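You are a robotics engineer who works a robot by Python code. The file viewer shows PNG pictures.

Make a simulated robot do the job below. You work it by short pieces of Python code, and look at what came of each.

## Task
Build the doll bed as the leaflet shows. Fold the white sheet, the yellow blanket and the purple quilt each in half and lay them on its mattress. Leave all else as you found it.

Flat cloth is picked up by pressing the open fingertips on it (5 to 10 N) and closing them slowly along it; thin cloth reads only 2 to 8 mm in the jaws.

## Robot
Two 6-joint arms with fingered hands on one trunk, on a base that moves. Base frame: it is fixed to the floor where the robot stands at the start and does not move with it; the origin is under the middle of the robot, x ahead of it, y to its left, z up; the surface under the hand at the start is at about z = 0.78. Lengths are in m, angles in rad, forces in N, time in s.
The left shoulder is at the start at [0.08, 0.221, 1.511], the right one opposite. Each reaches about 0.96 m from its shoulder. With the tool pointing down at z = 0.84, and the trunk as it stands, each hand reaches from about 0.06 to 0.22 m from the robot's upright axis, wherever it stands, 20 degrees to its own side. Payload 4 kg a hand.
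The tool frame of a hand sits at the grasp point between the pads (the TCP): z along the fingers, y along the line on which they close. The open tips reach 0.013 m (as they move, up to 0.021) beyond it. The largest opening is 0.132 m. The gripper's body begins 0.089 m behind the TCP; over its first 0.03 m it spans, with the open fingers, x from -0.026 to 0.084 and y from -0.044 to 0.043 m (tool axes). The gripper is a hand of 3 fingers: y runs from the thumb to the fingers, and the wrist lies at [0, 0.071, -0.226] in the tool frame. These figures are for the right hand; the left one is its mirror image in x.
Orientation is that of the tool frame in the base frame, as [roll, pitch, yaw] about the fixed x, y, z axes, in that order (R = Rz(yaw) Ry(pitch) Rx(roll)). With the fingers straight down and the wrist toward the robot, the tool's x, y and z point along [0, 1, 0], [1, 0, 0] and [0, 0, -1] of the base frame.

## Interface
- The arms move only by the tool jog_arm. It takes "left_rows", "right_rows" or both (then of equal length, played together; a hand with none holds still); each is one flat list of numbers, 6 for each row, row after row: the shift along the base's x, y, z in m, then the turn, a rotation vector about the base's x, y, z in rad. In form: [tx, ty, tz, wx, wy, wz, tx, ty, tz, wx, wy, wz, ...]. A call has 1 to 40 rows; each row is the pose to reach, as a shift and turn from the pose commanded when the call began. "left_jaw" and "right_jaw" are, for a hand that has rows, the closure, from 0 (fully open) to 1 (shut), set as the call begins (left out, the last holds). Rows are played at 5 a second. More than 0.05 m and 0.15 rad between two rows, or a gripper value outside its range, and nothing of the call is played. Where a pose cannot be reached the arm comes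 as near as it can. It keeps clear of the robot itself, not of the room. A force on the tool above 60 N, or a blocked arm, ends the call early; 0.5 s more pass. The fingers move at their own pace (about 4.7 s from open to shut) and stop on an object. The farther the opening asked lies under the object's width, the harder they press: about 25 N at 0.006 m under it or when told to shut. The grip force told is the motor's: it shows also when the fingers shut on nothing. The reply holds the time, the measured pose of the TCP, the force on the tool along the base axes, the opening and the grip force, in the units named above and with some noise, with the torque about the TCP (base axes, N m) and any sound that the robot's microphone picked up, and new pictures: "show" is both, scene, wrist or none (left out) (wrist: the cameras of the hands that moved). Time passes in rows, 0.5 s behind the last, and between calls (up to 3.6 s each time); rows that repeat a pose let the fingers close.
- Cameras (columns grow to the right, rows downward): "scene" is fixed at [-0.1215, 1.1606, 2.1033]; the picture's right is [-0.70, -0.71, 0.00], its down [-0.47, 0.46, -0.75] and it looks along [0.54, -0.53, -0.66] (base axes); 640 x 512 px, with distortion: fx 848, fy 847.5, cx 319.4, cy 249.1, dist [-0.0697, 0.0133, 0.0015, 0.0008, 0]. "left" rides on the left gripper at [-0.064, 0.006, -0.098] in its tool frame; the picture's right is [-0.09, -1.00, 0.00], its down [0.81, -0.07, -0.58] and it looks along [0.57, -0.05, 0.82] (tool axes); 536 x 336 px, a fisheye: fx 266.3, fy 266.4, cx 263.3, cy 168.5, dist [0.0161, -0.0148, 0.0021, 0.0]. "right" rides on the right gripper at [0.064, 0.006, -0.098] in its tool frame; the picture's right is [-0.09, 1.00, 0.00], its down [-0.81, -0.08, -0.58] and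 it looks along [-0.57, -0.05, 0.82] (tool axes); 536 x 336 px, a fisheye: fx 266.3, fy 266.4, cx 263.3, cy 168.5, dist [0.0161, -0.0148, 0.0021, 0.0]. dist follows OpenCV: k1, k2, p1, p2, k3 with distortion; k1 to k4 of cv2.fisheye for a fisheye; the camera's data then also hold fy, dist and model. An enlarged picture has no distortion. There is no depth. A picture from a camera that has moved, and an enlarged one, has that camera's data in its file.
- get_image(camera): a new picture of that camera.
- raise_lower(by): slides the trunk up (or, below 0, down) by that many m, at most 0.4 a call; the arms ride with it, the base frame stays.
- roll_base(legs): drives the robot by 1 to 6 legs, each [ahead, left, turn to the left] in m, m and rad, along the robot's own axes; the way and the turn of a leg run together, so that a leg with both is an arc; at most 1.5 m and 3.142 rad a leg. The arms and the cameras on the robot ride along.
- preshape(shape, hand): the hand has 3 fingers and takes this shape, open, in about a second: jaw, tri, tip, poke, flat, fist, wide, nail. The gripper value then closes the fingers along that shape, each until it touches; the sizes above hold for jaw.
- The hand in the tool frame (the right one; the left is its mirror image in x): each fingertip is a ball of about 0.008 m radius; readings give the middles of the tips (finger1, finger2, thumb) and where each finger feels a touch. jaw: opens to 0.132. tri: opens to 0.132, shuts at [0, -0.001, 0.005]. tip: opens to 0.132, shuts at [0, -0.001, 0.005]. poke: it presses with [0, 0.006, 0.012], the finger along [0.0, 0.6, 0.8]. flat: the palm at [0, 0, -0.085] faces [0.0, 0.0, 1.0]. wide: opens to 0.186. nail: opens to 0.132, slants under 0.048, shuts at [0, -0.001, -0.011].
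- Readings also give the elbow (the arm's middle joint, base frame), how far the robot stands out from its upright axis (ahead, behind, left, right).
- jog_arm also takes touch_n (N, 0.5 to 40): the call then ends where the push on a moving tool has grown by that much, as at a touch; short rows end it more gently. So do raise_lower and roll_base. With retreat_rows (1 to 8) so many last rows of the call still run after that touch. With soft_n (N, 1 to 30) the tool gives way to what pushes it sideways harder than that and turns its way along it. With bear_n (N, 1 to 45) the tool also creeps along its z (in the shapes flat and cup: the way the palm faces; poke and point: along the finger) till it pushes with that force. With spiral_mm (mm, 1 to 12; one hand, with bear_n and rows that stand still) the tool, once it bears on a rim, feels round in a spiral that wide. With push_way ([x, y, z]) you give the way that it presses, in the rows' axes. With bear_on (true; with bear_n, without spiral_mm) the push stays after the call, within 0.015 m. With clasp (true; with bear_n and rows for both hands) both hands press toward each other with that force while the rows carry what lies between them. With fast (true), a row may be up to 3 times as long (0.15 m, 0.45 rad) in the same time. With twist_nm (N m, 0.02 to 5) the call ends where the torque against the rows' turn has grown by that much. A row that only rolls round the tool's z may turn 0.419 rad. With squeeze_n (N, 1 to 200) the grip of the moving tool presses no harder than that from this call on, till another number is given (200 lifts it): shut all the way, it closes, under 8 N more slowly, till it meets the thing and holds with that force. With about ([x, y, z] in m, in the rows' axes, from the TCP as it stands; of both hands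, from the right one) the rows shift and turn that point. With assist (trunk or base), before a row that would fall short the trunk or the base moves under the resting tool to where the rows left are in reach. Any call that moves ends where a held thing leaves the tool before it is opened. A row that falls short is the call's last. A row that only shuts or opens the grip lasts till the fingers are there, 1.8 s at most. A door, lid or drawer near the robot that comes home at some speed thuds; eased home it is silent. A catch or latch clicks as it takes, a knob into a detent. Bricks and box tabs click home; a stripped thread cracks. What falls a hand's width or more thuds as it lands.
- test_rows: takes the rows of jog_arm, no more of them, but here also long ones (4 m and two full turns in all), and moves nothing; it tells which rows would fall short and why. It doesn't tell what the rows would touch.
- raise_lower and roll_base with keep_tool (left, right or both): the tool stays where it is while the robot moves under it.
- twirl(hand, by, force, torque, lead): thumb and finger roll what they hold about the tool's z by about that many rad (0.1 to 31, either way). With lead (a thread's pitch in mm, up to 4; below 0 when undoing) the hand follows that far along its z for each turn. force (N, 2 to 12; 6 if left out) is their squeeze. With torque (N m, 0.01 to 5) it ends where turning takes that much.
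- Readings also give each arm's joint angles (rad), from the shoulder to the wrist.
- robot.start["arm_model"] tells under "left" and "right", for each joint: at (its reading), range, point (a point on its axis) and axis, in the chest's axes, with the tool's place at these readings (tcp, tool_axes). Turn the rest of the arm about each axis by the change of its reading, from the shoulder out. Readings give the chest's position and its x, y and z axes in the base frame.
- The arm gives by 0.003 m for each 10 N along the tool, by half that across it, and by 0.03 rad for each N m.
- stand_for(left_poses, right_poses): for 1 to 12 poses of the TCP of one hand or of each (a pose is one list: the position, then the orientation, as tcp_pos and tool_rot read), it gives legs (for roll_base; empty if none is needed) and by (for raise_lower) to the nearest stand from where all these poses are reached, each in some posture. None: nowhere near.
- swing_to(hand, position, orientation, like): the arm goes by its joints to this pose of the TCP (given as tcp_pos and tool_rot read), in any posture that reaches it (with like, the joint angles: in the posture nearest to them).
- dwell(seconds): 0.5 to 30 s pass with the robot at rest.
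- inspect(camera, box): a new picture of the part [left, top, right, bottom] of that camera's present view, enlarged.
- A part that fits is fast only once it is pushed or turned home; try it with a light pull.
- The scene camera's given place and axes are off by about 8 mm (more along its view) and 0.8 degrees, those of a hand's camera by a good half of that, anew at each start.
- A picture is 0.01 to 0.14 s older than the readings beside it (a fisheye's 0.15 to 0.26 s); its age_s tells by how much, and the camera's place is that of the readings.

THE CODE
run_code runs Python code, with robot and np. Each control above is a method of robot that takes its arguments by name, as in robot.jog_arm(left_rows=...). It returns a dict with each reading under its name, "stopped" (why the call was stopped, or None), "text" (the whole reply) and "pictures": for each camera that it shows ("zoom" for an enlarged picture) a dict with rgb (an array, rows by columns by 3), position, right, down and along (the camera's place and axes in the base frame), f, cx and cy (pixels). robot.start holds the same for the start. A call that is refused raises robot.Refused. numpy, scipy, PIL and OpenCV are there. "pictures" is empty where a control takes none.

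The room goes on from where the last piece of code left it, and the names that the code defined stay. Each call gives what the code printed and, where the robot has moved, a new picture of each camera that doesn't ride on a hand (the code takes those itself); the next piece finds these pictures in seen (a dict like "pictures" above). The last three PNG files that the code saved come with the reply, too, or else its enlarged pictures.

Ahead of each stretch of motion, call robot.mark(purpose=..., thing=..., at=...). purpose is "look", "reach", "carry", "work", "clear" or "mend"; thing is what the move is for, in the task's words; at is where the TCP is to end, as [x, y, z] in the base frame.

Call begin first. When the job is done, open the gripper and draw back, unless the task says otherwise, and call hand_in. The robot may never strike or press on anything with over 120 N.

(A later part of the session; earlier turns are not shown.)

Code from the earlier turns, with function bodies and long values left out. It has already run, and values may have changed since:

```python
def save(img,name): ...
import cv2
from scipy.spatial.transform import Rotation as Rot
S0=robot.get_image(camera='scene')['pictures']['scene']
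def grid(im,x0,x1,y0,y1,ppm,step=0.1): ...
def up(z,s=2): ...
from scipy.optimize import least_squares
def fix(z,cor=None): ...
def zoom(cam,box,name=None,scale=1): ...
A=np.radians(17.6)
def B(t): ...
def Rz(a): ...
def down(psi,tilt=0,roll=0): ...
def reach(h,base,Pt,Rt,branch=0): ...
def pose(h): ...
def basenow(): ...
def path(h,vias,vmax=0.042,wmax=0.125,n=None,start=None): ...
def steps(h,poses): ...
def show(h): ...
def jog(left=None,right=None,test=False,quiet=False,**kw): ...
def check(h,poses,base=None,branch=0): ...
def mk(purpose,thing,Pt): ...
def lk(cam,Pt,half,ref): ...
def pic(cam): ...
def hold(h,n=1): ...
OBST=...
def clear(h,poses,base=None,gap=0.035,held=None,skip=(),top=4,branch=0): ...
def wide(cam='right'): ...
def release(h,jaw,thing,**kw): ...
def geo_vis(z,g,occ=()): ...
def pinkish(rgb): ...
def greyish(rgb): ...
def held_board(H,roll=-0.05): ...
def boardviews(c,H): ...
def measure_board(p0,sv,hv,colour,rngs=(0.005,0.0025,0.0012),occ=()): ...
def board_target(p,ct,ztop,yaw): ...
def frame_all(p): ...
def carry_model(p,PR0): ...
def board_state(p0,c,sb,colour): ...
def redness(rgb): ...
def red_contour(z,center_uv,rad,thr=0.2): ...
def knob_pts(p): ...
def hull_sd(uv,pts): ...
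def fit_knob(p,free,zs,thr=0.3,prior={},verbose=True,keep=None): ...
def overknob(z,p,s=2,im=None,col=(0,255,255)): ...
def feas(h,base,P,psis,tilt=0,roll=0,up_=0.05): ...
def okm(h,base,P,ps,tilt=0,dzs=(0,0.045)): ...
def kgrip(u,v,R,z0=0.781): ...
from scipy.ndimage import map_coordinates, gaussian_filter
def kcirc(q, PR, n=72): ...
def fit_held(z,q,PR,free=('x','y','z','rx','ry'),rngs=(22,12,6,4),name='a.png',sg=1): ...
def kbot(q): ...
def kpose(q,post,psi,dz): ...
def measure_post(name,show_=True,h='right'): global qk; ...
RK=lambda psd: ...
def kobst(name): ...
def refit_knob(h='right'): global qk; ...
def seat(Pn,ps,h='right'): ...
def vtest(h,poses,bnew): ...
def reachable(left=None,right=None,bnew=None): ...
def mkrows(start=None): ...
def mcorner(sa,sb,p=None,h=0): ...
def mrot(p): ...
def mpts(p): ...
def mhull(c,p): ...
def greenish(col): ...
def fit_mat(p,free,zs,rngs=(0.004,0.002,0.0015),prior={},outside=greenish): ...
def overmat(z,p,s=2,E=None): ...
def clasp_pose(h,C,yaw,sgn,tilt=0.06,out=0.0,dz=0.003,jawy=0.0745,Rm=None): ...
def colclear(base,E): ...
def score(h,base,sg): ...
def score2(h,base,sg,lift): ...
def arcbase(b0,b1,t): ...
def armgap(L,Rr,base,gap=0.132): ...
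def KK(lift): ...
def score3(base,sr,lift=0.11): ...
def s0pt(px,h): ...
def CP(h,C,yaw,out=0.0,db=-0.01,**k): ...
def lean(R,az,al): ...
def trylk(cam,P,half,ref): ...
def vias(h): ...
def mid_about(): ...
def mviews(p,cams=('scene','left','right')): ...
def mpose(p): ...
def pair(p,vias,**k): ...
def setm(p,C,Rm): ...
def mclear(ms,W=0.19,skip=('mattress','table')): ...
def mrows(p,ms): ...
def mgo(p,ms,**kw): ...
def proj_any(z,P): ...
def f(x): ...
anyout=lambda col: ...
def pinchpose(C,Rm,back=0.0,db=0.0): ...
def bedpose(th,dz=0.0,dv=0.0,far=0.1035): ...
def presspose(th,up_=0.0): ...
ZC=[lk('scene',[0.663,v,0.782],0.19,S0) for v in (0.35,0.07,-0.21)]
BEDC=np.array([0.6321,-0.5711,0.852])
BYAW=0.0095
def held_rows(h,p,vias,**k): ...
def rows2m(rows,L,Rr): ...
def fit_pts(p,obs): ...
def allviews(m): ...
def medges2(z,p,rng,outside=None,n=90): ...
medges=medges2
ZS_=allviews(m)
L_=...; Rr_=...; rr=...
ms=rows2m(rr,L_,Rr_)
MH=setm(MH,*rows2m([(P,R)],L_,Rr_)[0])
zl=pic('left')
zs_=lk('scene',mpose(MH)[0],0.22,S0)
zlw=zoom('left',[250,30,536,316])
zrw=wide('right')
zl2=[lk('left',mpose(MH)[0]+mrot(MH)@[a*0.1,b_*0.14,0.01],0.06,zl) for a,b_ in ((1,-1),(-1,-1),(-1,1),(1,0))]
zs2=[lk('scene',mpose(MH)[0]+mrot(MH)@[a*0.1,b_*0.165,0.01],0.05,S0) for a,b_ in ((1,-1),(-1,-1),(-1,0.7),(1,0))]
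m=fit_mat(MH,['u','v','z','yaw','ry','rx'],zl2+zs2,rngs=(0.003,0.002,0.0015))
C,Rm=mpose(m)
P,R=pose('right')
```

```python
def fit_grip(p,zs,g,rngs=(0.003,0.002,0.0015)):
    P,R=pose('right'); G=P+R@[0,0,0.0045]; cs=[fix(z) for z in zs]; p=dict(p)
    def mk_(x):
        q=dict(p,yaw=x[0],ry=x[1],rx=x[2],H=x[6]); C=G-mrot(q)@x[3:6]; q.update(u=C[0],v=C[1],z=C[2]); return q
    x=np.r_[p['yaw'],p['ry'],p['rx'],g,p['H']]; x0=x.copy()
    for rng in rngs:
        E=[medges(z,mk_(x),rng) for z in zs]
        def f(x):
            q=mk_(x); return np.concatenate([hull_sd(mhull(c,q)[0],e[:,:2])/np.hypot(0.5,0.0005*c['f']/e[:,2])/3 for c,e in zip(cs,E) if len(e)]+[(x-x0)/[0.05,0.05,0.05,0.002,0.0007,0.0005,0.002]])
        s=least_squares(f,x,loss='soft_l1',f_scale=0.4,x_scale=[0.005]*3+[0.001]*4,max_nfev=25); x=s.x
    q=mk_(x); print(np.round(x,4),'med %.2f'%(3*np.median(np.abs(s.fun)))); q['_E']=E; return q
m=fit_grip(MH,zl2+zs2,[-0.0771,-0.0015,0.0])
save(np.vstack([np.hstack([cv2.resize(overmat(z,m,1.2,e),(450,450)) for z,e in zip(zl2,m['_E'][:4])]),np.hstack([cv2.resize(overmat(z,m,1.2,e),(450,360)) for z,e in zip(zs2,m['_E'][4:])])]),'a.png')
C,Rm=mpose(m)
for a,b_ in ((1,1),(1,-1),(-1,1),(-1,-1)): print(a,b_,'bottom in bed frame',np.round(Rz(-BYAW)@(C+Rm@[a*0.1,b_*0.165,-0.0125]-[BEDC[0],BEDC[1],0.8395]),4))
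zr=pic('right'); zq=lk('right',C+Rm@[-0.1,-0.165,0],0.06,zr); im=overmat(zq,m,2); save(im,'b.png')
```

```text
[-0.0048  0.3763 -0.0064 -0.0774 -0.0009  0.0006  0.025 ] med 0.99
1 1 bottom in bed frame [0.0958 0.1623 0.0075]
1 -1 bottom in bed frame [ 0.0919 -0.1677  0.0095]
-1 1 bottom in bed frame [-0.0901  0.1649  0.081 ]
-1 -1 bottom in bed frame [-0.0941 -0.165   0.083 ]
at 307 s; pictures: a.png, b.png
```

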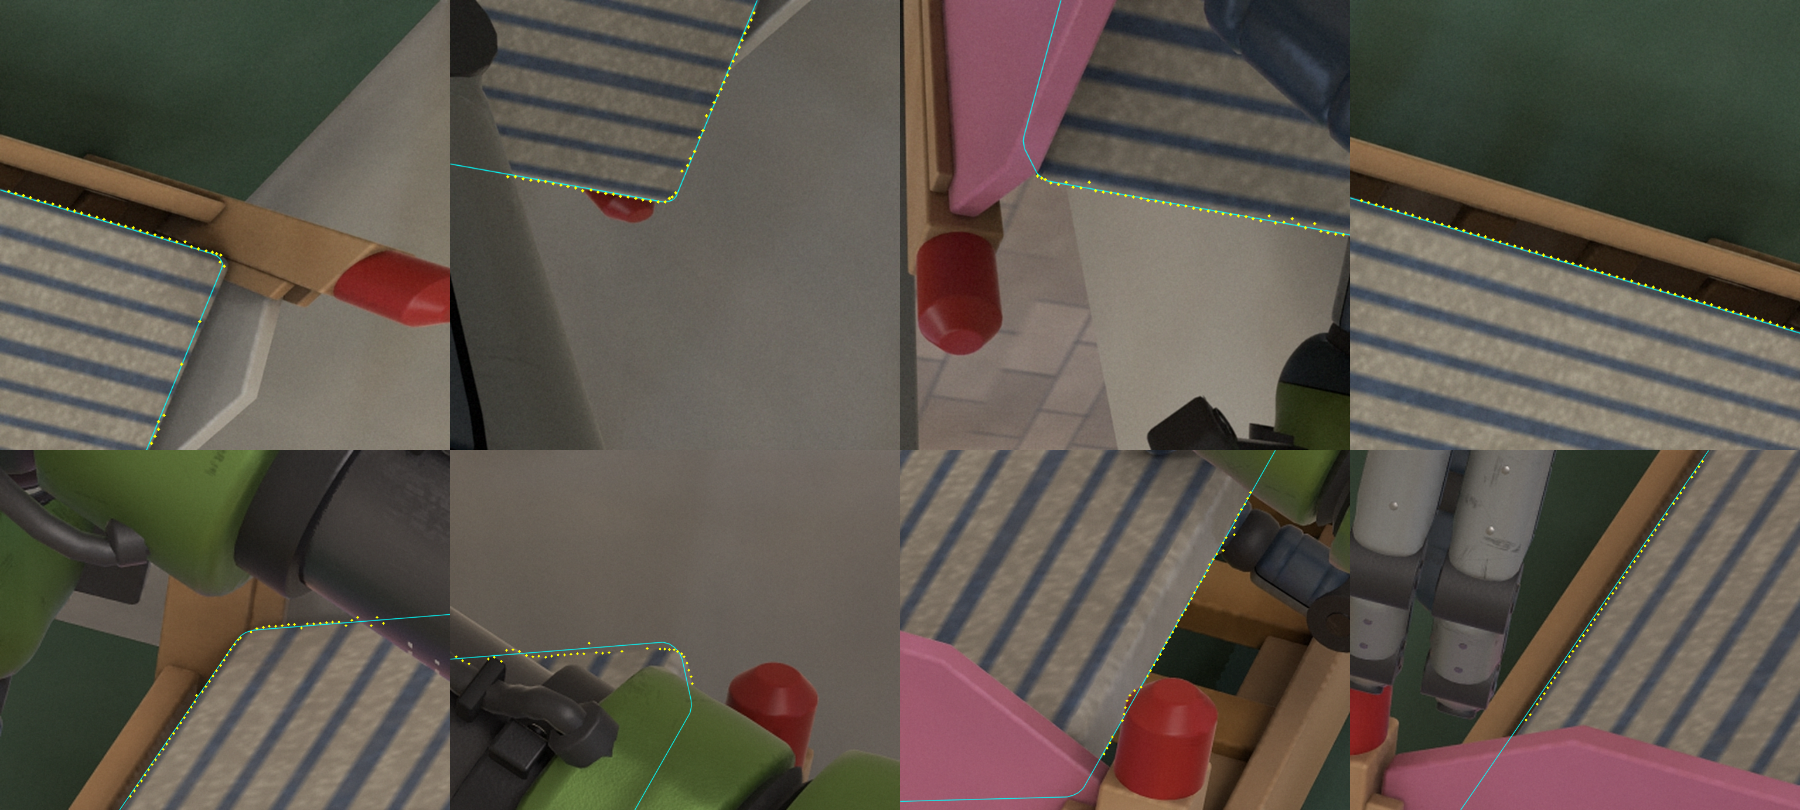

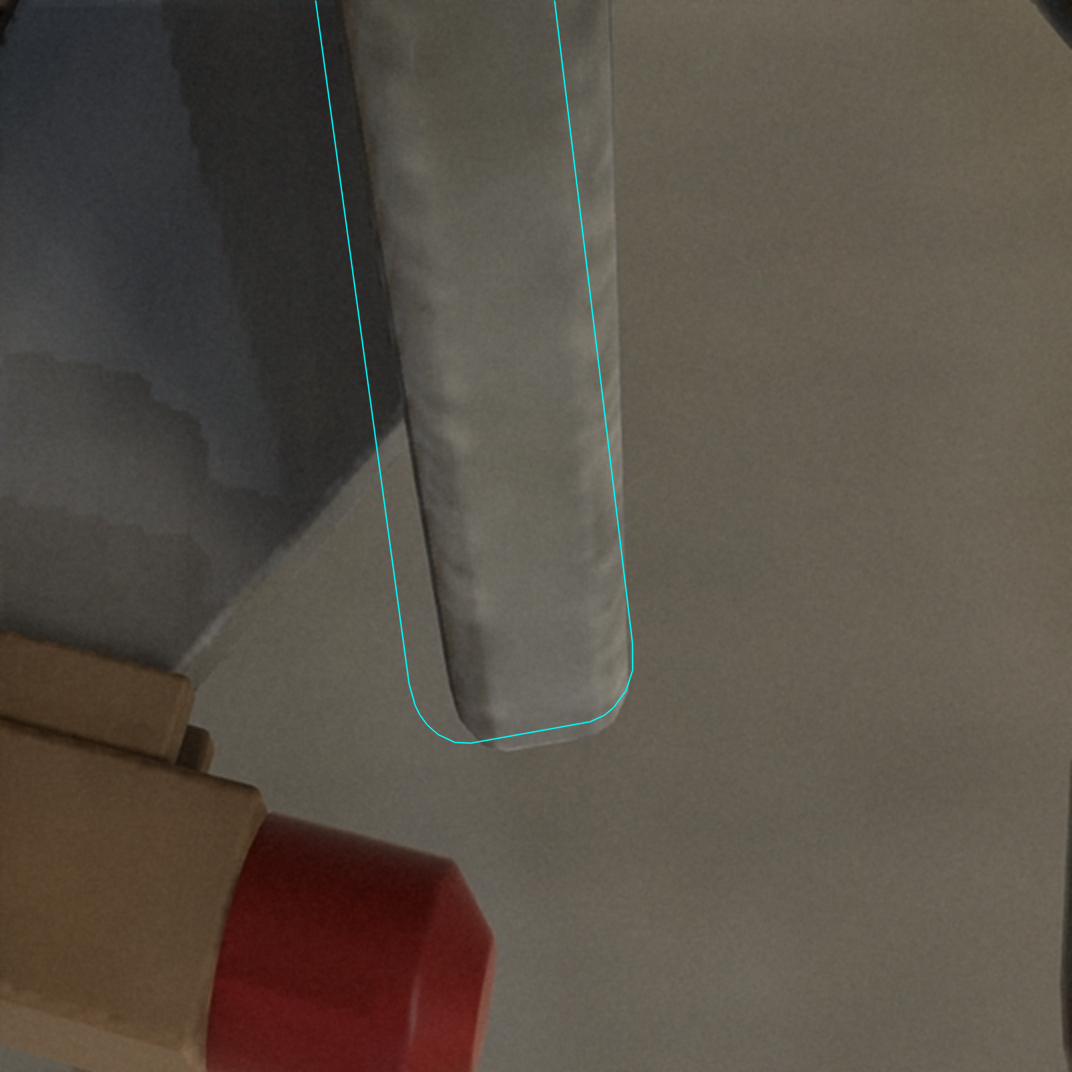

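```python
MH={k:float(v) for k,v in m.items() if k!='_E'}; MH['v']-=0.0008
TH=0.35
rr,L_,Rr_=held_rows('right',MH,[bedpose(TH,0.0,0,0.1035)],n=6)
Pe,Re=rr[-1]; Ge=Pe+Re@[0,0,0.0045]; Re2=Rot.from_rotvec(Rz(BYAW)@[0,0.07,0]).as_matrix()@Re; Pe2=Ge-Re2@[0,0,0.0045]
N=13
rr=path('right',[(Pe,Re),(Pe2,Re2)],n=8); rr+=[rr[-1]]*(N-8)
Cb,Rb=bedpose(TH,0,0,0.1035); OBST['mattress']=(Cb,np.array([0.1,0.165,0.0125]),Rb)
RLp=lean(down(np.radians(95)),0,-0.05); PLp=Cb+Rb@[0.07,0,0.0125]+[0,0,0.0175]
P,R=pose('left')
rl=path('left',[(np.array([0.703,-0.46,1.025]),None),(PLp+[0,0.012,0.06],RLp),(PLp+[0,0,0.008],RLp)],n=N)
steps('left',rl)
ok=check('left',rl) and check('right',rr) and reachable(rl,rr)
clear('left',rl,gap=0.02); clear('right',rr,gap=0.036,skip=('mattress',)); print('gap',min(armgap(a,c,basenow(),0.02) for a,c in zip(rl,rr)))
assert ok
mk('carry','mattress',Pe2)
jog(left=rl,right=rr)
zl=pic('left'); zr=pic('right'); save(np.vstack([up(zl,1.8),up(zr,1.8)]),'a.png')
MH=setm(MH,Cb,Rb); zs_=lk('scene',Cb,0.22,S0); save(overmat(zs_,MH,2),'b.png')
```

```text
left rows 13 min margin 0.54 min elbow z 1.20
right rows 13 min margin 0.67 min elbow z 1.23
  clear: [('mattress', 'finger', 0.006, 12), ('railF', 'finger', 0.033, 12), ('postFL', 'finger', 0.043, 3), ('head', 'finger', 0.046, 3)]
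  clear: [('railN', 'finger', 0.007, 3), ('railN', 'palm', 0.067, 3), ('railN', 'cam', 0.073, 3), ('postNL', 'cam', 0.081, 7)]
gap 0.10562193682643176
right_touch: [[0.012, 0.0106, 0.0033], [-0.0116, 0.0085, 0.0033], [-0.001, -0.0103, 0.0043]] | left joints allow a turn about the tool's z of: [1.396, -0.524] | right joints allow a turn about the tool's z of: [0.524, -3.316]
left t=310.7 P [ 0.7148 -0.5698  0.8967] psi 1.6558 roll/tilt [-0.0086  0.045 ] F [ 0.4 -0.3  0.9] M [0.07 0.05 0.  ] gap 0.0196 grip 0.1
right t=310.7 P [ 0.5665 -0.571   0.9118] psi 0.1227 roll/tilt [-1.2896 -0.1218] F [-1.5 -2.4  2.2] M [0.08 0.29 0.38] gap 0.0192 grip 16.0
at 311 s; pictures: scene, a.png, b.png
```

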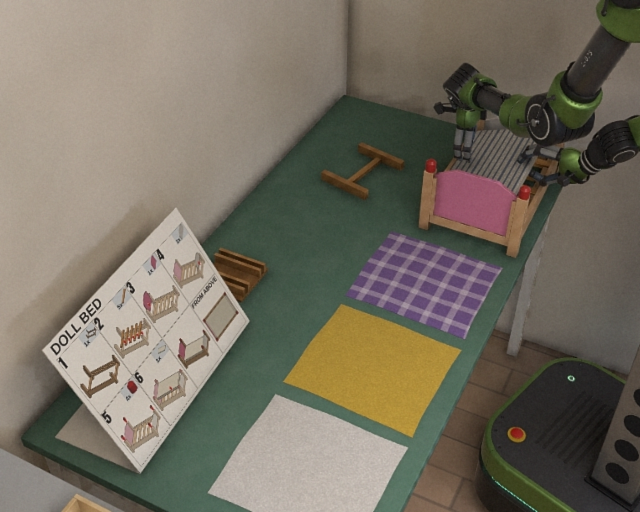

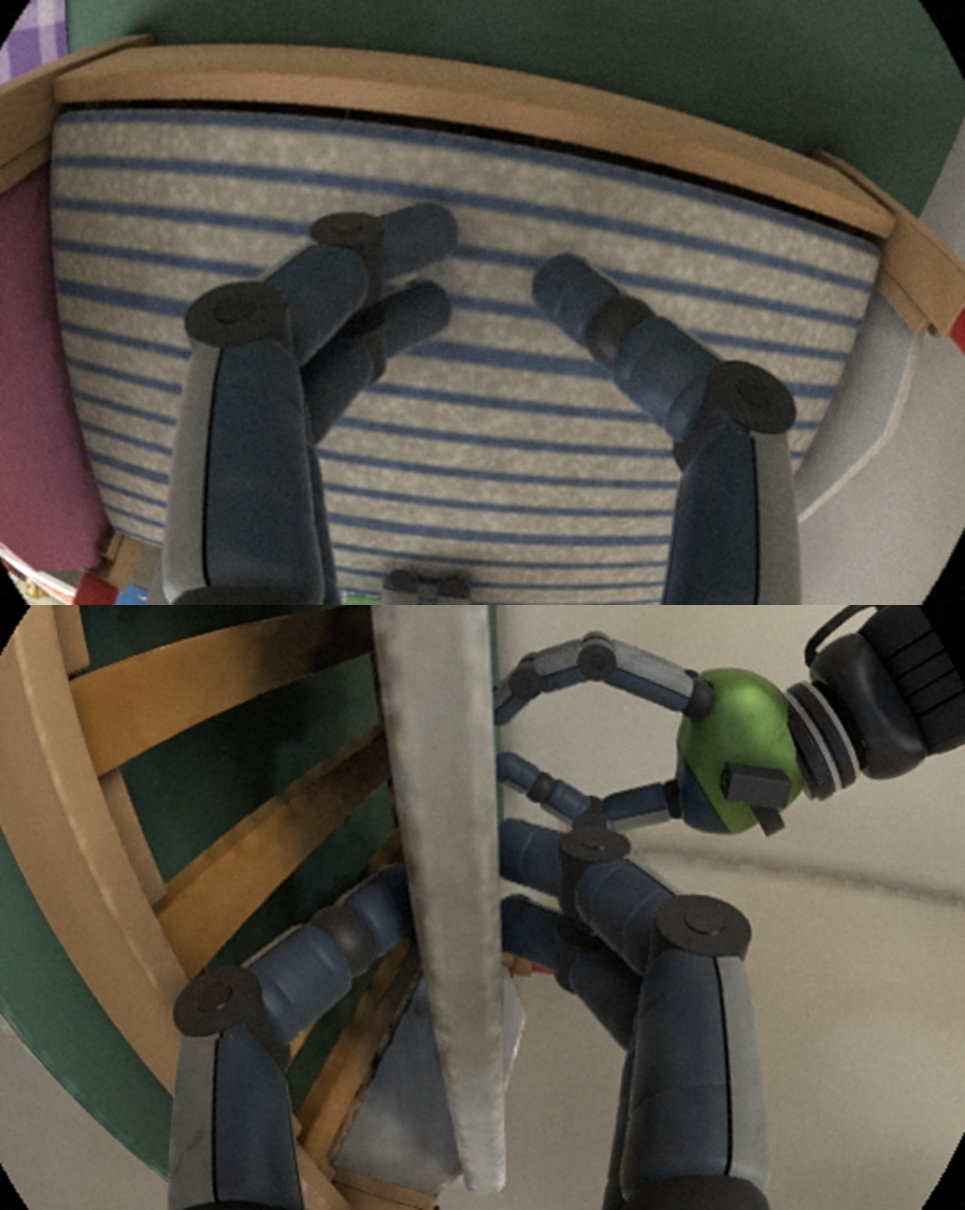

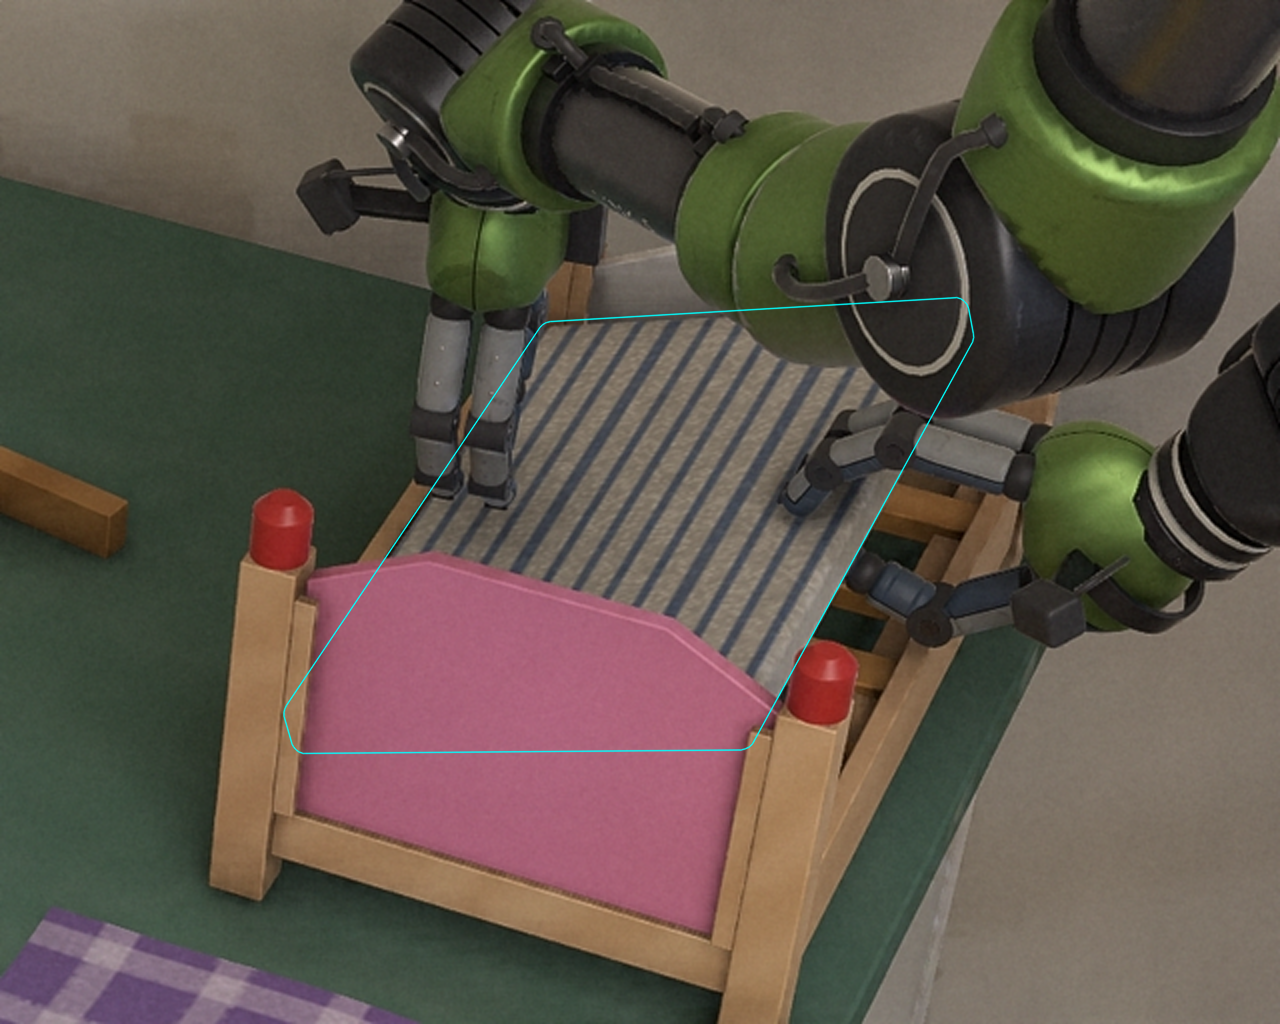

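```python
mk('work','mattress',PLp)
jog(left=hold('left',5),bear_n=3.5,bear_on=True)
release('right',0.74,'mattress',squeeze_n=200)
P,R=pose('right')
rr=path('right',[(P+[-0.022,0,0.001],None),(P+[-0.06,0,0.01],None)],vmax=0.014)
clear('right',rr,gap=0.035,skip=('mattress',)); assert reachable(right=rr)
jog(right=rr); show('left')
zl=pic('left'); zr=pic('right'); save(np.vstack([up(zl,1.8),up(zr,1.8)]),'a.png')
MH=setm(MH,BEDC,Rz(BYAW)); MH['H']=0.025; zs_=lk('scene',BEDC,0.22,S0); save(overmat(zs_,MH,2),'b.png')
```

```text
left_mean force: [0.44, -0.19, 0.83] | left_still pressing with: 3.5 | right_mean force: [-0.45, -2.61, 1.65] | right_touch: [[0.013, 0.0108, 0.0041], [-0.0105, 0.009, 0.0028], [-0.0003, -0.0119, 0.0038]] | left joints allow a turn about the tool's z of: [1.222, -0.524]
left t=312.0 P [ 0.7145 -0.5693  0.8933] psi 1.6558 roll/tilt [-0.0086  0.045 ] F [ 0.4 -0.2  1. ] M [ 0.07  0.05 -0.01] gap 0.0196 grip 0.1
left_mean force: [0.39, 0.35, 1.39] | left_still pressing with: 3.5 | left_touch: [-, [0.0165, 0.0174, 0.0146], -] | right_mean force: [-1.02, -2.81, 1.77] | right_touch: [-, -, [-0.0002, -0.0212, 0.0043]] | right joints allow a turn about the tool's z of: [0.524, -3.316]
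right t=313.2 P [ 0.5667 -0.5712  0.9115] psi 0.1252 roll/tilt [-1.2894 -0.1249] F [-2.2 -2.6  1.7] M [0.09 0.22 0.41] gap 0.0367 grip 0.1
  clear: [('railN', 'finger', 0.012, 0), ('sidewall', 'elbow', 0.067, 6), ('railN', 'palm', 0.073, 0), ('railN', 'cam', 0.078, 0)]
left_still pressing with: 3.5 | right joints allow a turn about the tool's z of: [0.349, -3.665]
right t=315.2 P [ 0.5071 -0.571   0.9215] psi 0.0983 roll/tilt [-1.2851 -0.1012] F [-0.6 -2.1  2.2] M [0.08 0.27 0.34] gap 0.0333 grip 0.0
left t=315.2 P [ 0.7143 -0.5697  0.8876] psi 1.6558 roll/tilt [-0.0086  0.045 ] F [-0.1 -0.1  1. ] M [ 0.05 -0.05  0.01] gap 0.0199 grip 0.0
at 315 s; pictures: scene, a.png, b.png
```

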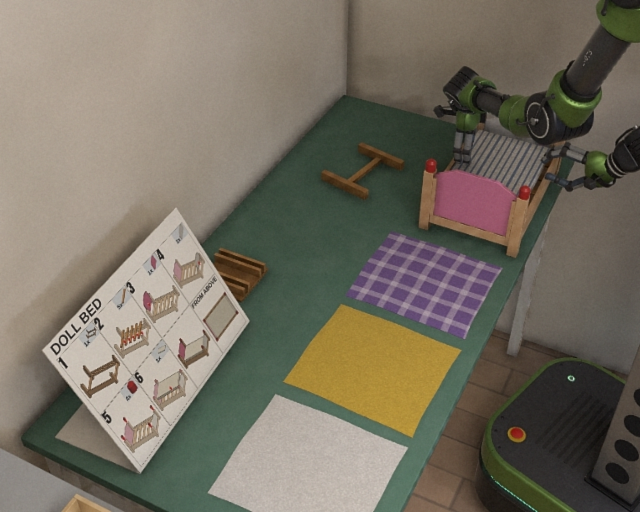

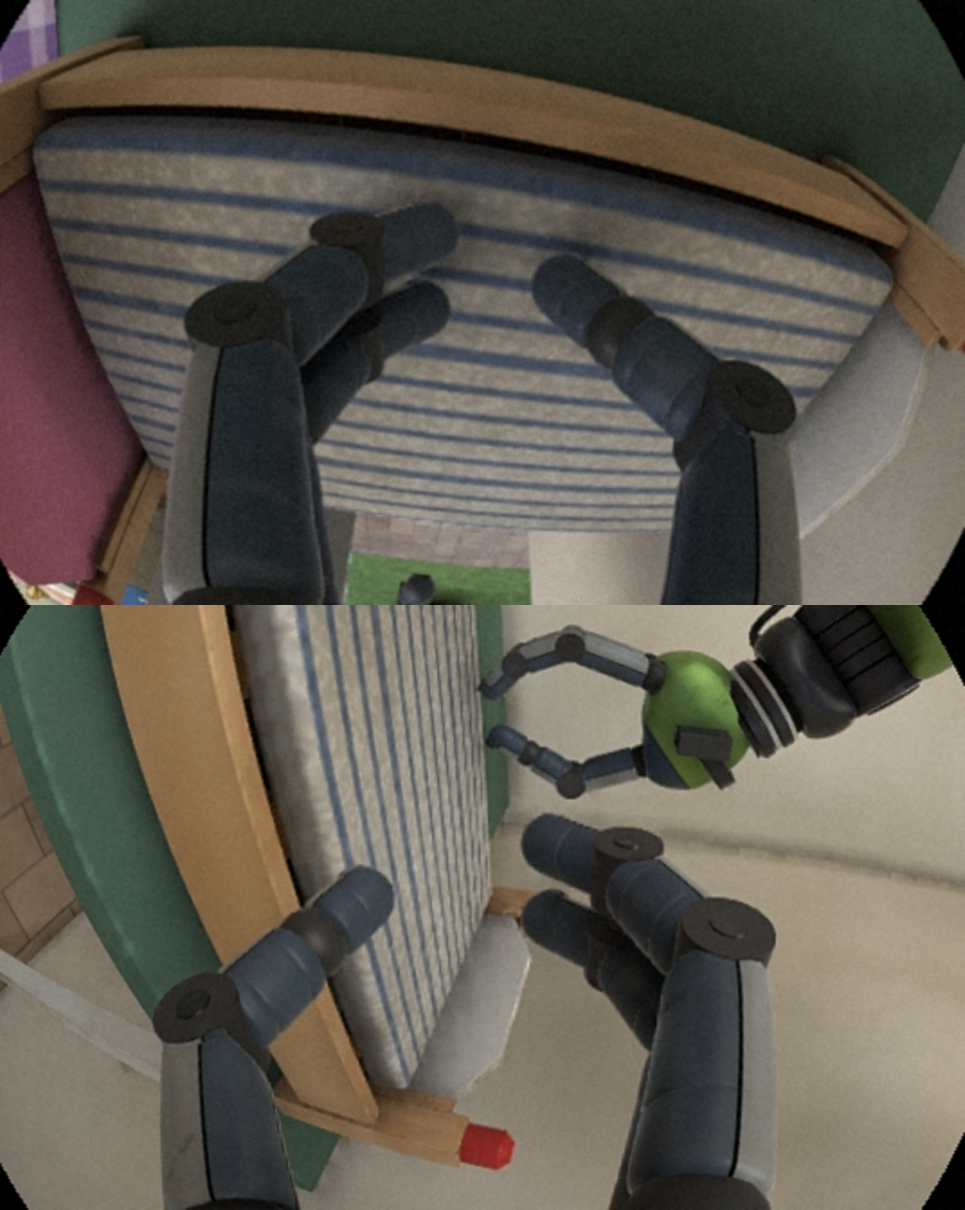

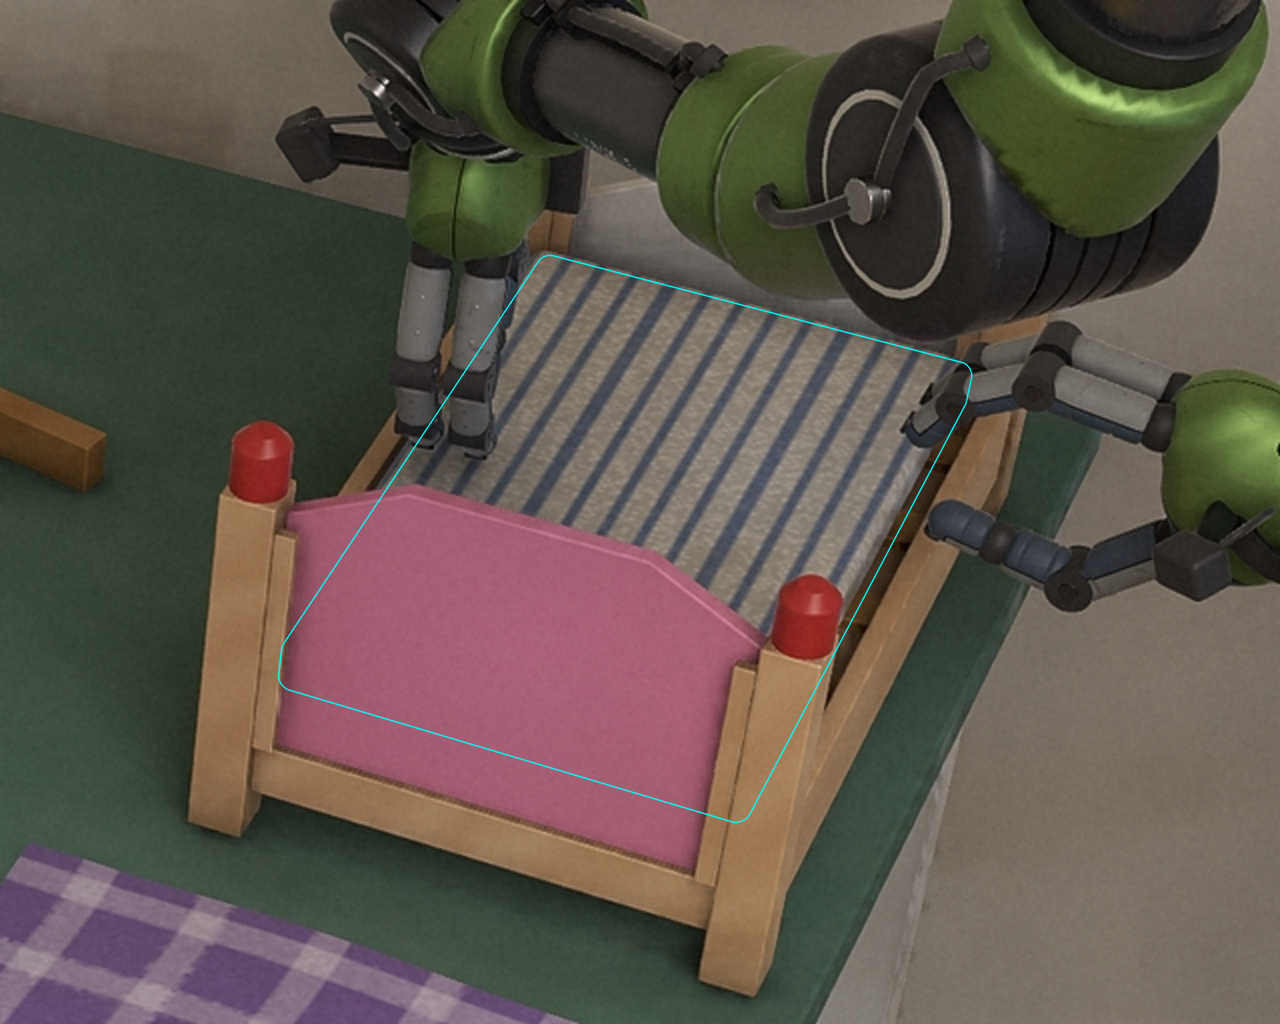

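```python
zs2=[lk('scene',BEDC+[a*0.1,b_*0.165,0.01],0.05,S0) for a,b_ in ((1,-1),(-1,-1),(-1,0.0),(0,-1))]
zl2=[lk('left',BEDC+[a*0.1,b_*0.165,0.01],0.05,zl) for a,b_ in ((1,-1),(1,1))]+[lk('left',BEDC+[-0.1,0,0.01],0.08,zl),lk('left',BEDC+[0.1,0,0.01],0.04,zl)]
zr2=[lk('right',BEDC+[-0.1,-0.165,0.01],0.05,zr),lk('right',BEDC+[0.1,-0.165,0.01],0.08,zr)]
m=fit_mat(dict(MH,u=MH['u']+0.003),['u','v','z','yaw','ry','rx'],zs2+zl2+zr2,rngs=(0.003,0.002,0.0015),prior={'ry':0.02,'rx':0.02})
save(np.vstack([np.hstack([cv2.resize(overmat(z,m,1.2,e),(400,400)) for z,e in zip((zs2+zl2+zr2)[i:i+5],m['_E'][i:i+5])]) for i in (0,5)]),'a.png')
save(np.vstack([np.hstack([up(z,1.2) for z in ZC[:2]]),np.hstack([up(ZC[2],1.2),up(ZC[2],1.2)*0])]),'b.png')
```

```text
n [51, 46, 47, 69, 64, 44, 55, 52, 33, 58] med 0.68 {'u': 0.6367, 'v': -0.5708, 'z': 0.8533, 'yaw': 0.0039, 'ry': 0.0044, 'rx': -0.0017}
at 315 s; pictures: a.png, b.png
```

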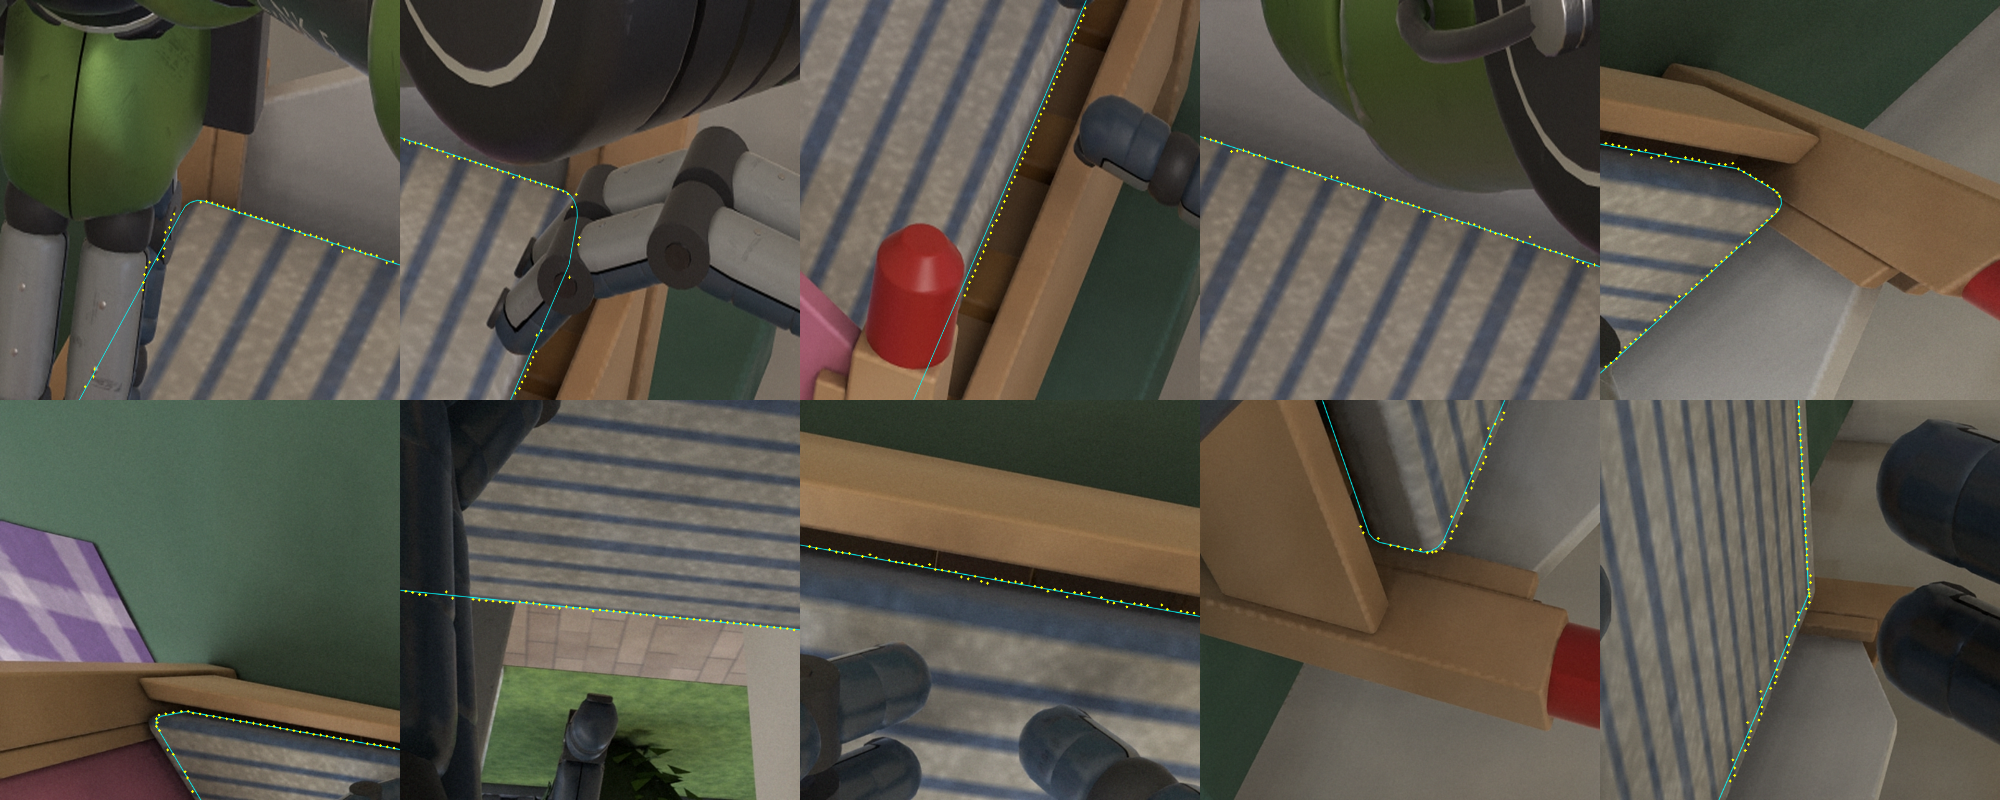

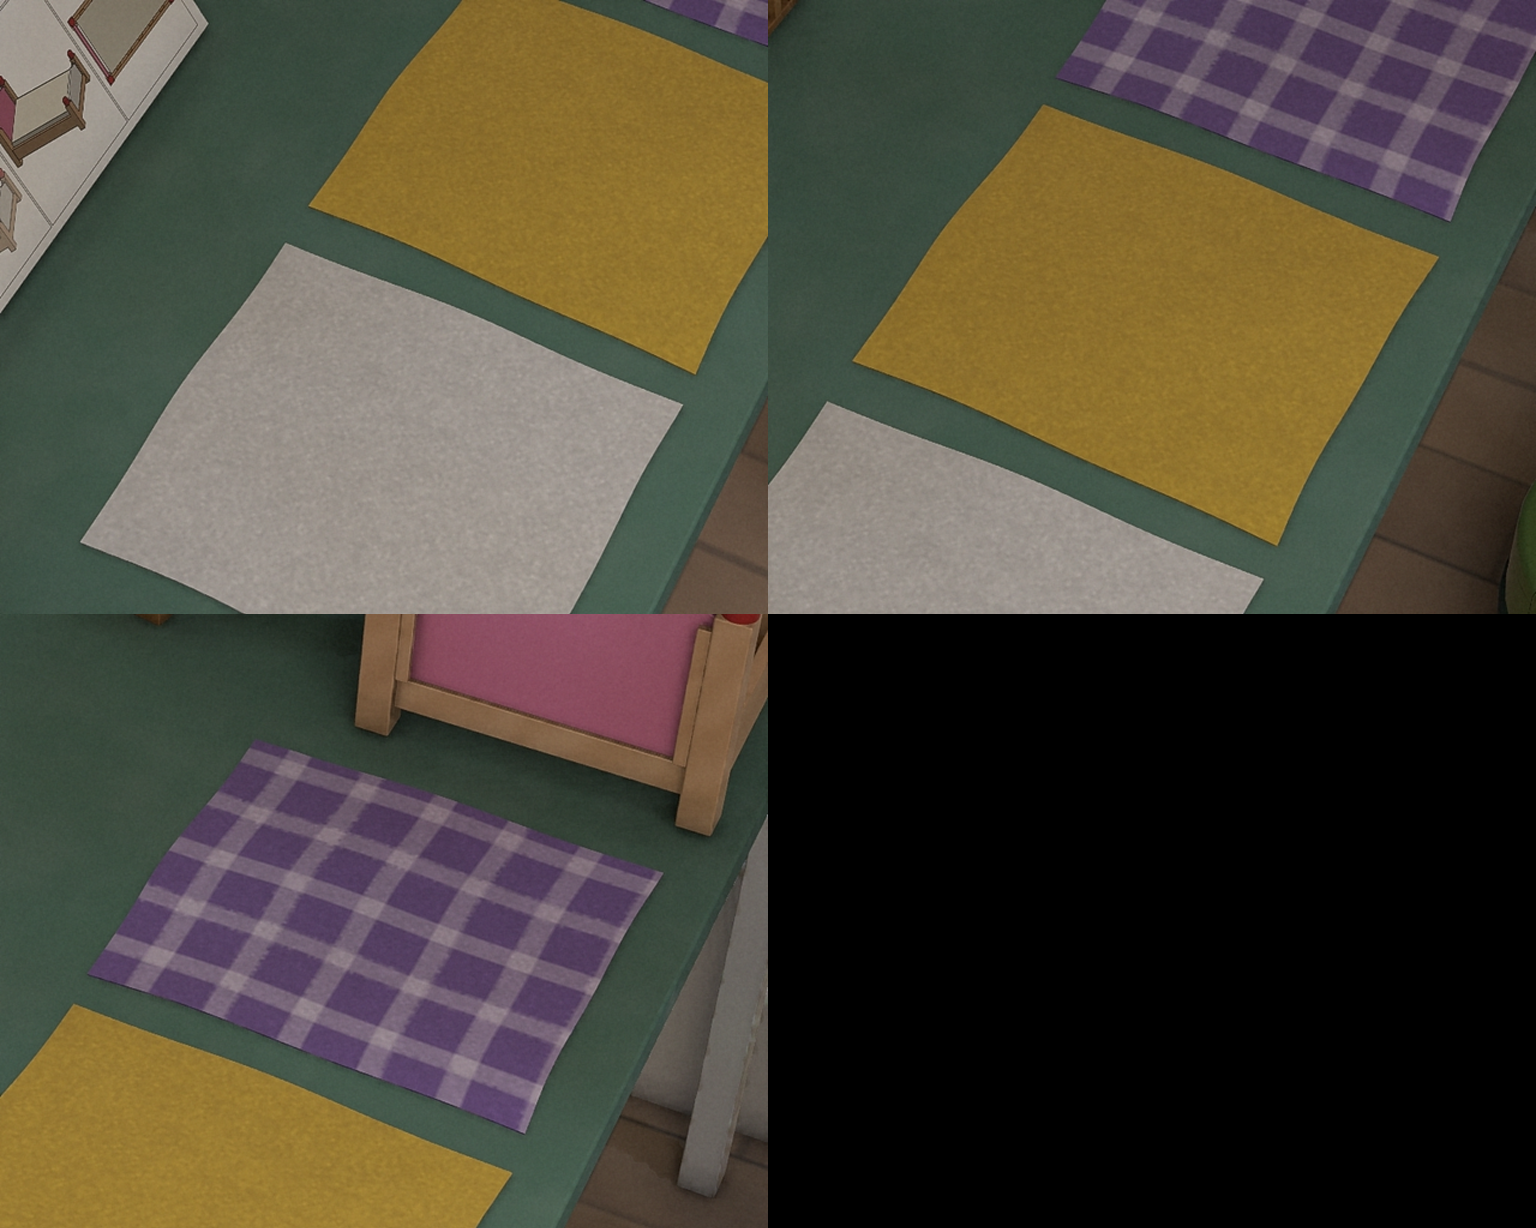

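```python
MATC=np.array([0.6367,-0.5708,0.8533]); MTOP=0.8658
OBST['mattress']=(MATC.copy(),np.array([0.1,0.165,0.0125]),Rz(0.004))
OBST['stand']=(np.array([0.966,-0.517,0.793]),np.array([0.08,0.11,0.0125]),Rz(-0.19))
def topview(z,u0,u1,v0,v1,h,ppm=2000):
    us=np.arange(u1,u0,-1/ppm); vs=np.arange(v1,v0,-1/ppm); U,Vv=np.meshgrid(us,vs,indexing='ij')
    Pt=np.c_[U.ravel(),Vv.ravel(),np.full(U.size,h)]; Pb=Pt@Rz(A).T
    uv=proj_any(z,Pb).reshape(len(us),len(vs),2).astype(np.float32)
    return cv2.remap(z['rgb'],uv[...,0],uv[...,1],cv2.INTER_CUBIC)
print(np.allclose(B([1,2,3]),np.array([1,2,3])@Rz(A).T))
ims=[]; CL={}
for nm,z,vc in zip(('white','yellow','purple'),ZC,(0.35,0.07,-0.21)):
    u0,u1,v0,v1=0.50,0.83,vc-0.145,vc+0.145; im=topview(z,u0,u1,v0,v1,0.783)
    g=gaussian_filter(im[...,0].astype(float)-im[...,1]*0.85,1.5); msk=(g>3).astype(np.uint8)
    n,lab=cv2.connectedComponents(msk); msk=(lab==lab[330,290]).astype(np.uint8)
    row=[]
    for dv in (0.115,0.1,0.085,0,-0.085,-0.1,-0.115):
        c=int(round((v1-(vc+dv))*2000)); r=np.nonzero(msk[:,c])[0]; row.append((dv,round(u1-r.max()/2000,4),round(u1-r.min()/2000,4)))
    col=[]
    for uu in (0.54,0.663,0.79):
        r=int(round((u1-uu)*2000)); c=np.nonzero(msk[r])[0]; col.append((uu,round(v1-c.max()/2000,4),round(v1-c.min()/2000,4)))
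    print(nm,[tuple(float(y) for y in x) for x in row],'\n   ',[tuple(float(y) for y in x) for x in col]); CL[nm]=(row,col)
    ims.append(grid(im,u0,u1,v0,v1,2000,0.05))
save(np.hstack([i[:660,:580] for i in ims]),'a.png')
```

```text
True
white [(0.115, 0.6705, 0.8005), (0.1, 0.6415, 0.801), (0.085, 0.6125, 0.8015), (0.0, 0.523, 0.806), (-0.085, 0.524, 0.8035), (-0.1, 0.5235, 0.8035), (-0.115, 0.5225, 0.804)] 
    [(0.54, 0.2245, 0.397), (0.663, 0.2225, 0.461), (0.79, 0.227, 0.478)]
yellow [(0.115, 0.525, 0.8065), (0.1, 0.526, 0.8065), (0.085, 0.5265, 0.8065), (0.0, 0.5245, 0.8085), (-0.085, 0.522, 0.8025), (-0.1, 0.5205, 0.802), (-0.115, 0.5195, 0.802)] 
    [(0.54, -0.0515, 0.2005), (0.663, -0.058, 0.1965), (0.79, -0.058, 0.1945)]
purple [(0.115, 0.5245, 0.806), (0.1, 0.526, 0.806), (0.085, 0.527, 0.806), (0.0, 0.526, 0.8095), (-0.085, 0.5255, 0.805), (-0.1, 0.5245, 0.805), (-0.115, 0.5235, 0.805)] 
    [(0.54, -0.333, -0.081), (0.663, -0.337, -0.083), (0.79, -0.3355, -0.083)]
at 315 s; pictures: a.png
```

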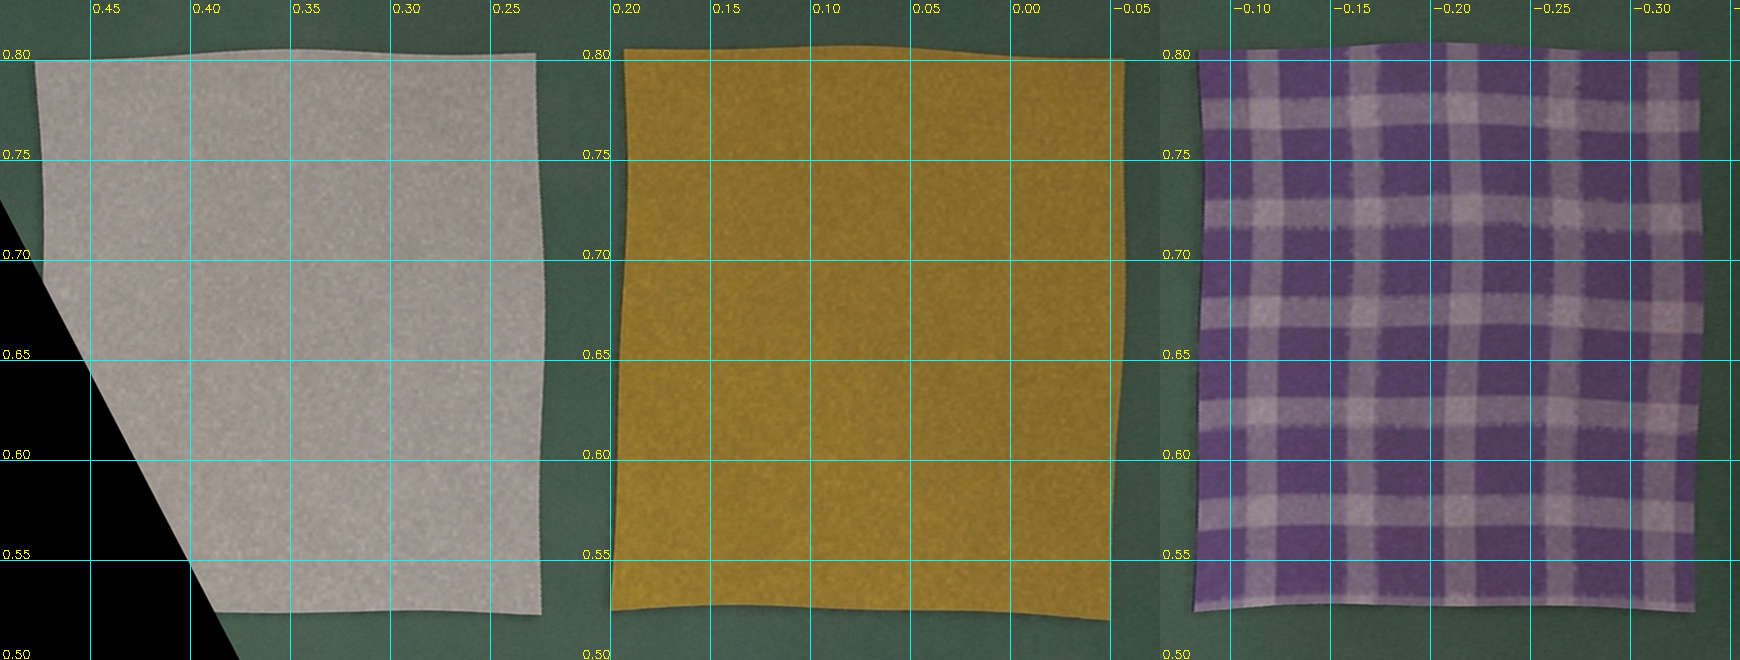

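```python
CLO={'white':(0.6620,0.3485,-0.012),'yellow':(0.6637,0.069,-0.022),'purple':(0.6655,-0.21,-0.005)}
CLO['white']=(0.6620,0.3485,0.012)
HS=0.101
def cpose(h,u,v,z,pitch=0.0,yaw=0.0,hs=None):
    s=1 if h=='left' else -1; R=Rz(yaw)@down(0,0,-pitch-0.012); hs=HS if hs is None else hs
    return np.array([u,v,z])+Rz(yaw)@[0,s*hs,0]-R@[0,0,0.0045],R
print(np.round(cpose('right',0,0,0,0.8)[1][:,2],2))
def footclear(b):
    # rounded footprint against the two front legs and the side wall
    d=[]
    for p in ((0.52,0.505),(0.555,0.505),(0.52,-0.812),(0.555,-0.812),(0.55,0.6)):
        e=np.abs((Rz(-b[2])@[p[0]-b[0],p[1]-b[1],0])[:2])-[0.29-0.13,0.27-0.13]; d.append(np.linalg.norm(np.maximum(e,0))+min(e.max(),0)-0.13)
    return min(d)
def sc_pinch(nm,b):
    u,v,yw=CLO[nm]; m=9; cc=9
    for z,pt,du in ((0.789,0,0),(0.84,0.0,0),(0.90,0.3,0.01)):
        for h in ('left','right'):
            r=reach(h,b,*cpose(h,u+du,v,z,pt,yw))
            if r is None: return -1,0,0
            m=min(m,r[1]); cc=min(cc,colclear(b,r[2]))
    return m,cc,armgap(cpose('left',u,v,0.789,0,yw),cpose('right',u,v,0.789,0,yw),b,0.06)
for nm in CLO:
    res=[]
    for u in (0.34,0.38,0.42,0.45):
        for dv in np.arange(-0.3,0.21,0.05):
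            for th in (-0.3,-0.15,0,0.15,0.3,0.45):
                b=(u,CLO[nm][1]+dv,th,1.58)
                if footclear(b)<0.05: continue
                s=sc_pinch(nm,b)
                if s[0]>0.03 and s[1]>0.11: res.append((np.round(s,3).tolist(),np.round(b,2).tolist(),round(footclear(b),2)))
    res.sort(key=lambda a:-a[0][0]); print(nm)
    for uu in (0.34,0.38,0.42,0.45):
        for x in [r for r in res if r[1][0]==uu][:2]+[r for r in res if r[1][0]==uu and r[1][2]==0][:1]: print('  ',x)
```

```text
[ 0.73  0.   -0.69]
white
   ([0.119, 0.194, 0.022], [0.34, 0.1, 0.45, 1.58], np.float64(0.1))
   ([0.093, 0.203, 0.022], [0.34, 0.05, 0.45, 1.58], np.float64(0.15))
   ([0.053, 0.13, 0.022], [0.34, 0.15, 0.0, 1.58], np.float64(0.09))
   ([0.127, 0.195, 0.022], [0.38, 0.05, 0.45, 1.58], np.float64(0.14))
   ([0.113, 0.179, 0.022], [0.38, 0.05, 0.3, 1.58], np.float64(0.15))
   ([0.116, 0.151, 0.022], [0.42, 0.05, 0.3, 1.58], np.float64(0.15))
   ([0.113, 0.178, 0.022], [0.42, 0.05, 0.45, 1.58], np.float64(0.13))
   ([0.128, 0.131, 0.022], [0.45, 0.05, 0.3, 1.58], np.float64(0.15))
   ([0.115, 0.16, 0.022], [0.45, 0.05, 0.45, 1.58], np.float64(0.13))
yellow
   ([0.129, 0.194, 0.022], [0.34, -0.18, 0.45, 1.58], np.float64(0.37))
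   ([0.103, 0.155, 0.022], [0.34, 0.02, 0.45, 1.58], np.float64(0.18))
   ([0.074, 0.183, 0.022], [0.34, 0.07, 0.0, 1.58], np.float64(0.17))
   ([0.137, 0.194, 0.022], [0.38, -0.23, 0.45, 1.58], np.float64(0.31))
   ([0.122, 0.182, 0.022], [0.38, -0.23, 0.3, 1.58], np.float64(0.33))
   ([0.086, 0.186, 0.022], [0.38, 0.07, 0.0, 1.58], np.float64(0.17))
   ([0.128, 0.128, 0.022], [0.42, 0.12, 0.3, 1.58], np.float64(0.08))
   ([0.123, 0.155, 0.022], [0.42, -0.23, 0.3, 1.58], np.float64(0.31))
   ([0.112, 0.185, 0.022], [0.42, 0.07, 0.0, 1.58], np.float64(0.17))
   ([0.154, 0.135, 0.022], [0.45, 0.02, -0.3, 1.58], np.float64(0.21))
   ([0.144, 0.16, 0.022], [0.45, 0.12, 0.15, 1.58], np.float64(0.1))
   ([0.142, 0.188, 0.022], [0.45, 0.07, 0.0, 1.58], np.float64(0.17))
purple
   ([0.127, 0.194, 0.022], [0.34, -0.46, 0.45, 1.58], np.float64(0.13))
   ([0.104, 0.157, 0.022], [0.34, -0.26, 0.45, 1.58], np.float64(0.31))
   ([0.077, 0.183, 0.022], [0.34, -0.21, 0.0, 1.58], np.float64(0.33))
   ([0.134, 0.195, 0.022], [0.38, -0.51, 0.45, 1.58], np.float64(0.06))
   ([0.118, 0.182, 0.022], [0.38, -0.51, 0.3, 1.58], np.float64(0.06))
   ([0.089, 0.186, 0.022], [0.38, -0.21, 0.0, 1.58], np.float64(0.33))
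   ([0.124, 0.129, 0.022], [0.42, -0.16, 0.3, 1.58], np.float64(0.35))
   ([0.122, 0.129, 0.022], [0.42, -0.26, -0.3, 1.58], np.float64(0.24))
   ([0.116, 0.185, 0.022], [0.42, -0.21, 0.0, 1.58], np.float64(0.33))
   ([0.147, 0.134, 0.022], [0.45, -0.26, -0.3, 1.58], np.float64(0.24))
   ([0.147, 0.188, 0.022], [0.45, -0.21, 0.0, 1.58], np.float64(0.33))
   ([0.147, 0.188, 0.022], [0.45, -0.21, 0.0, 1.58], np.float64(0.33))
at 315 s; pictures: none, as the robot has not moved
```

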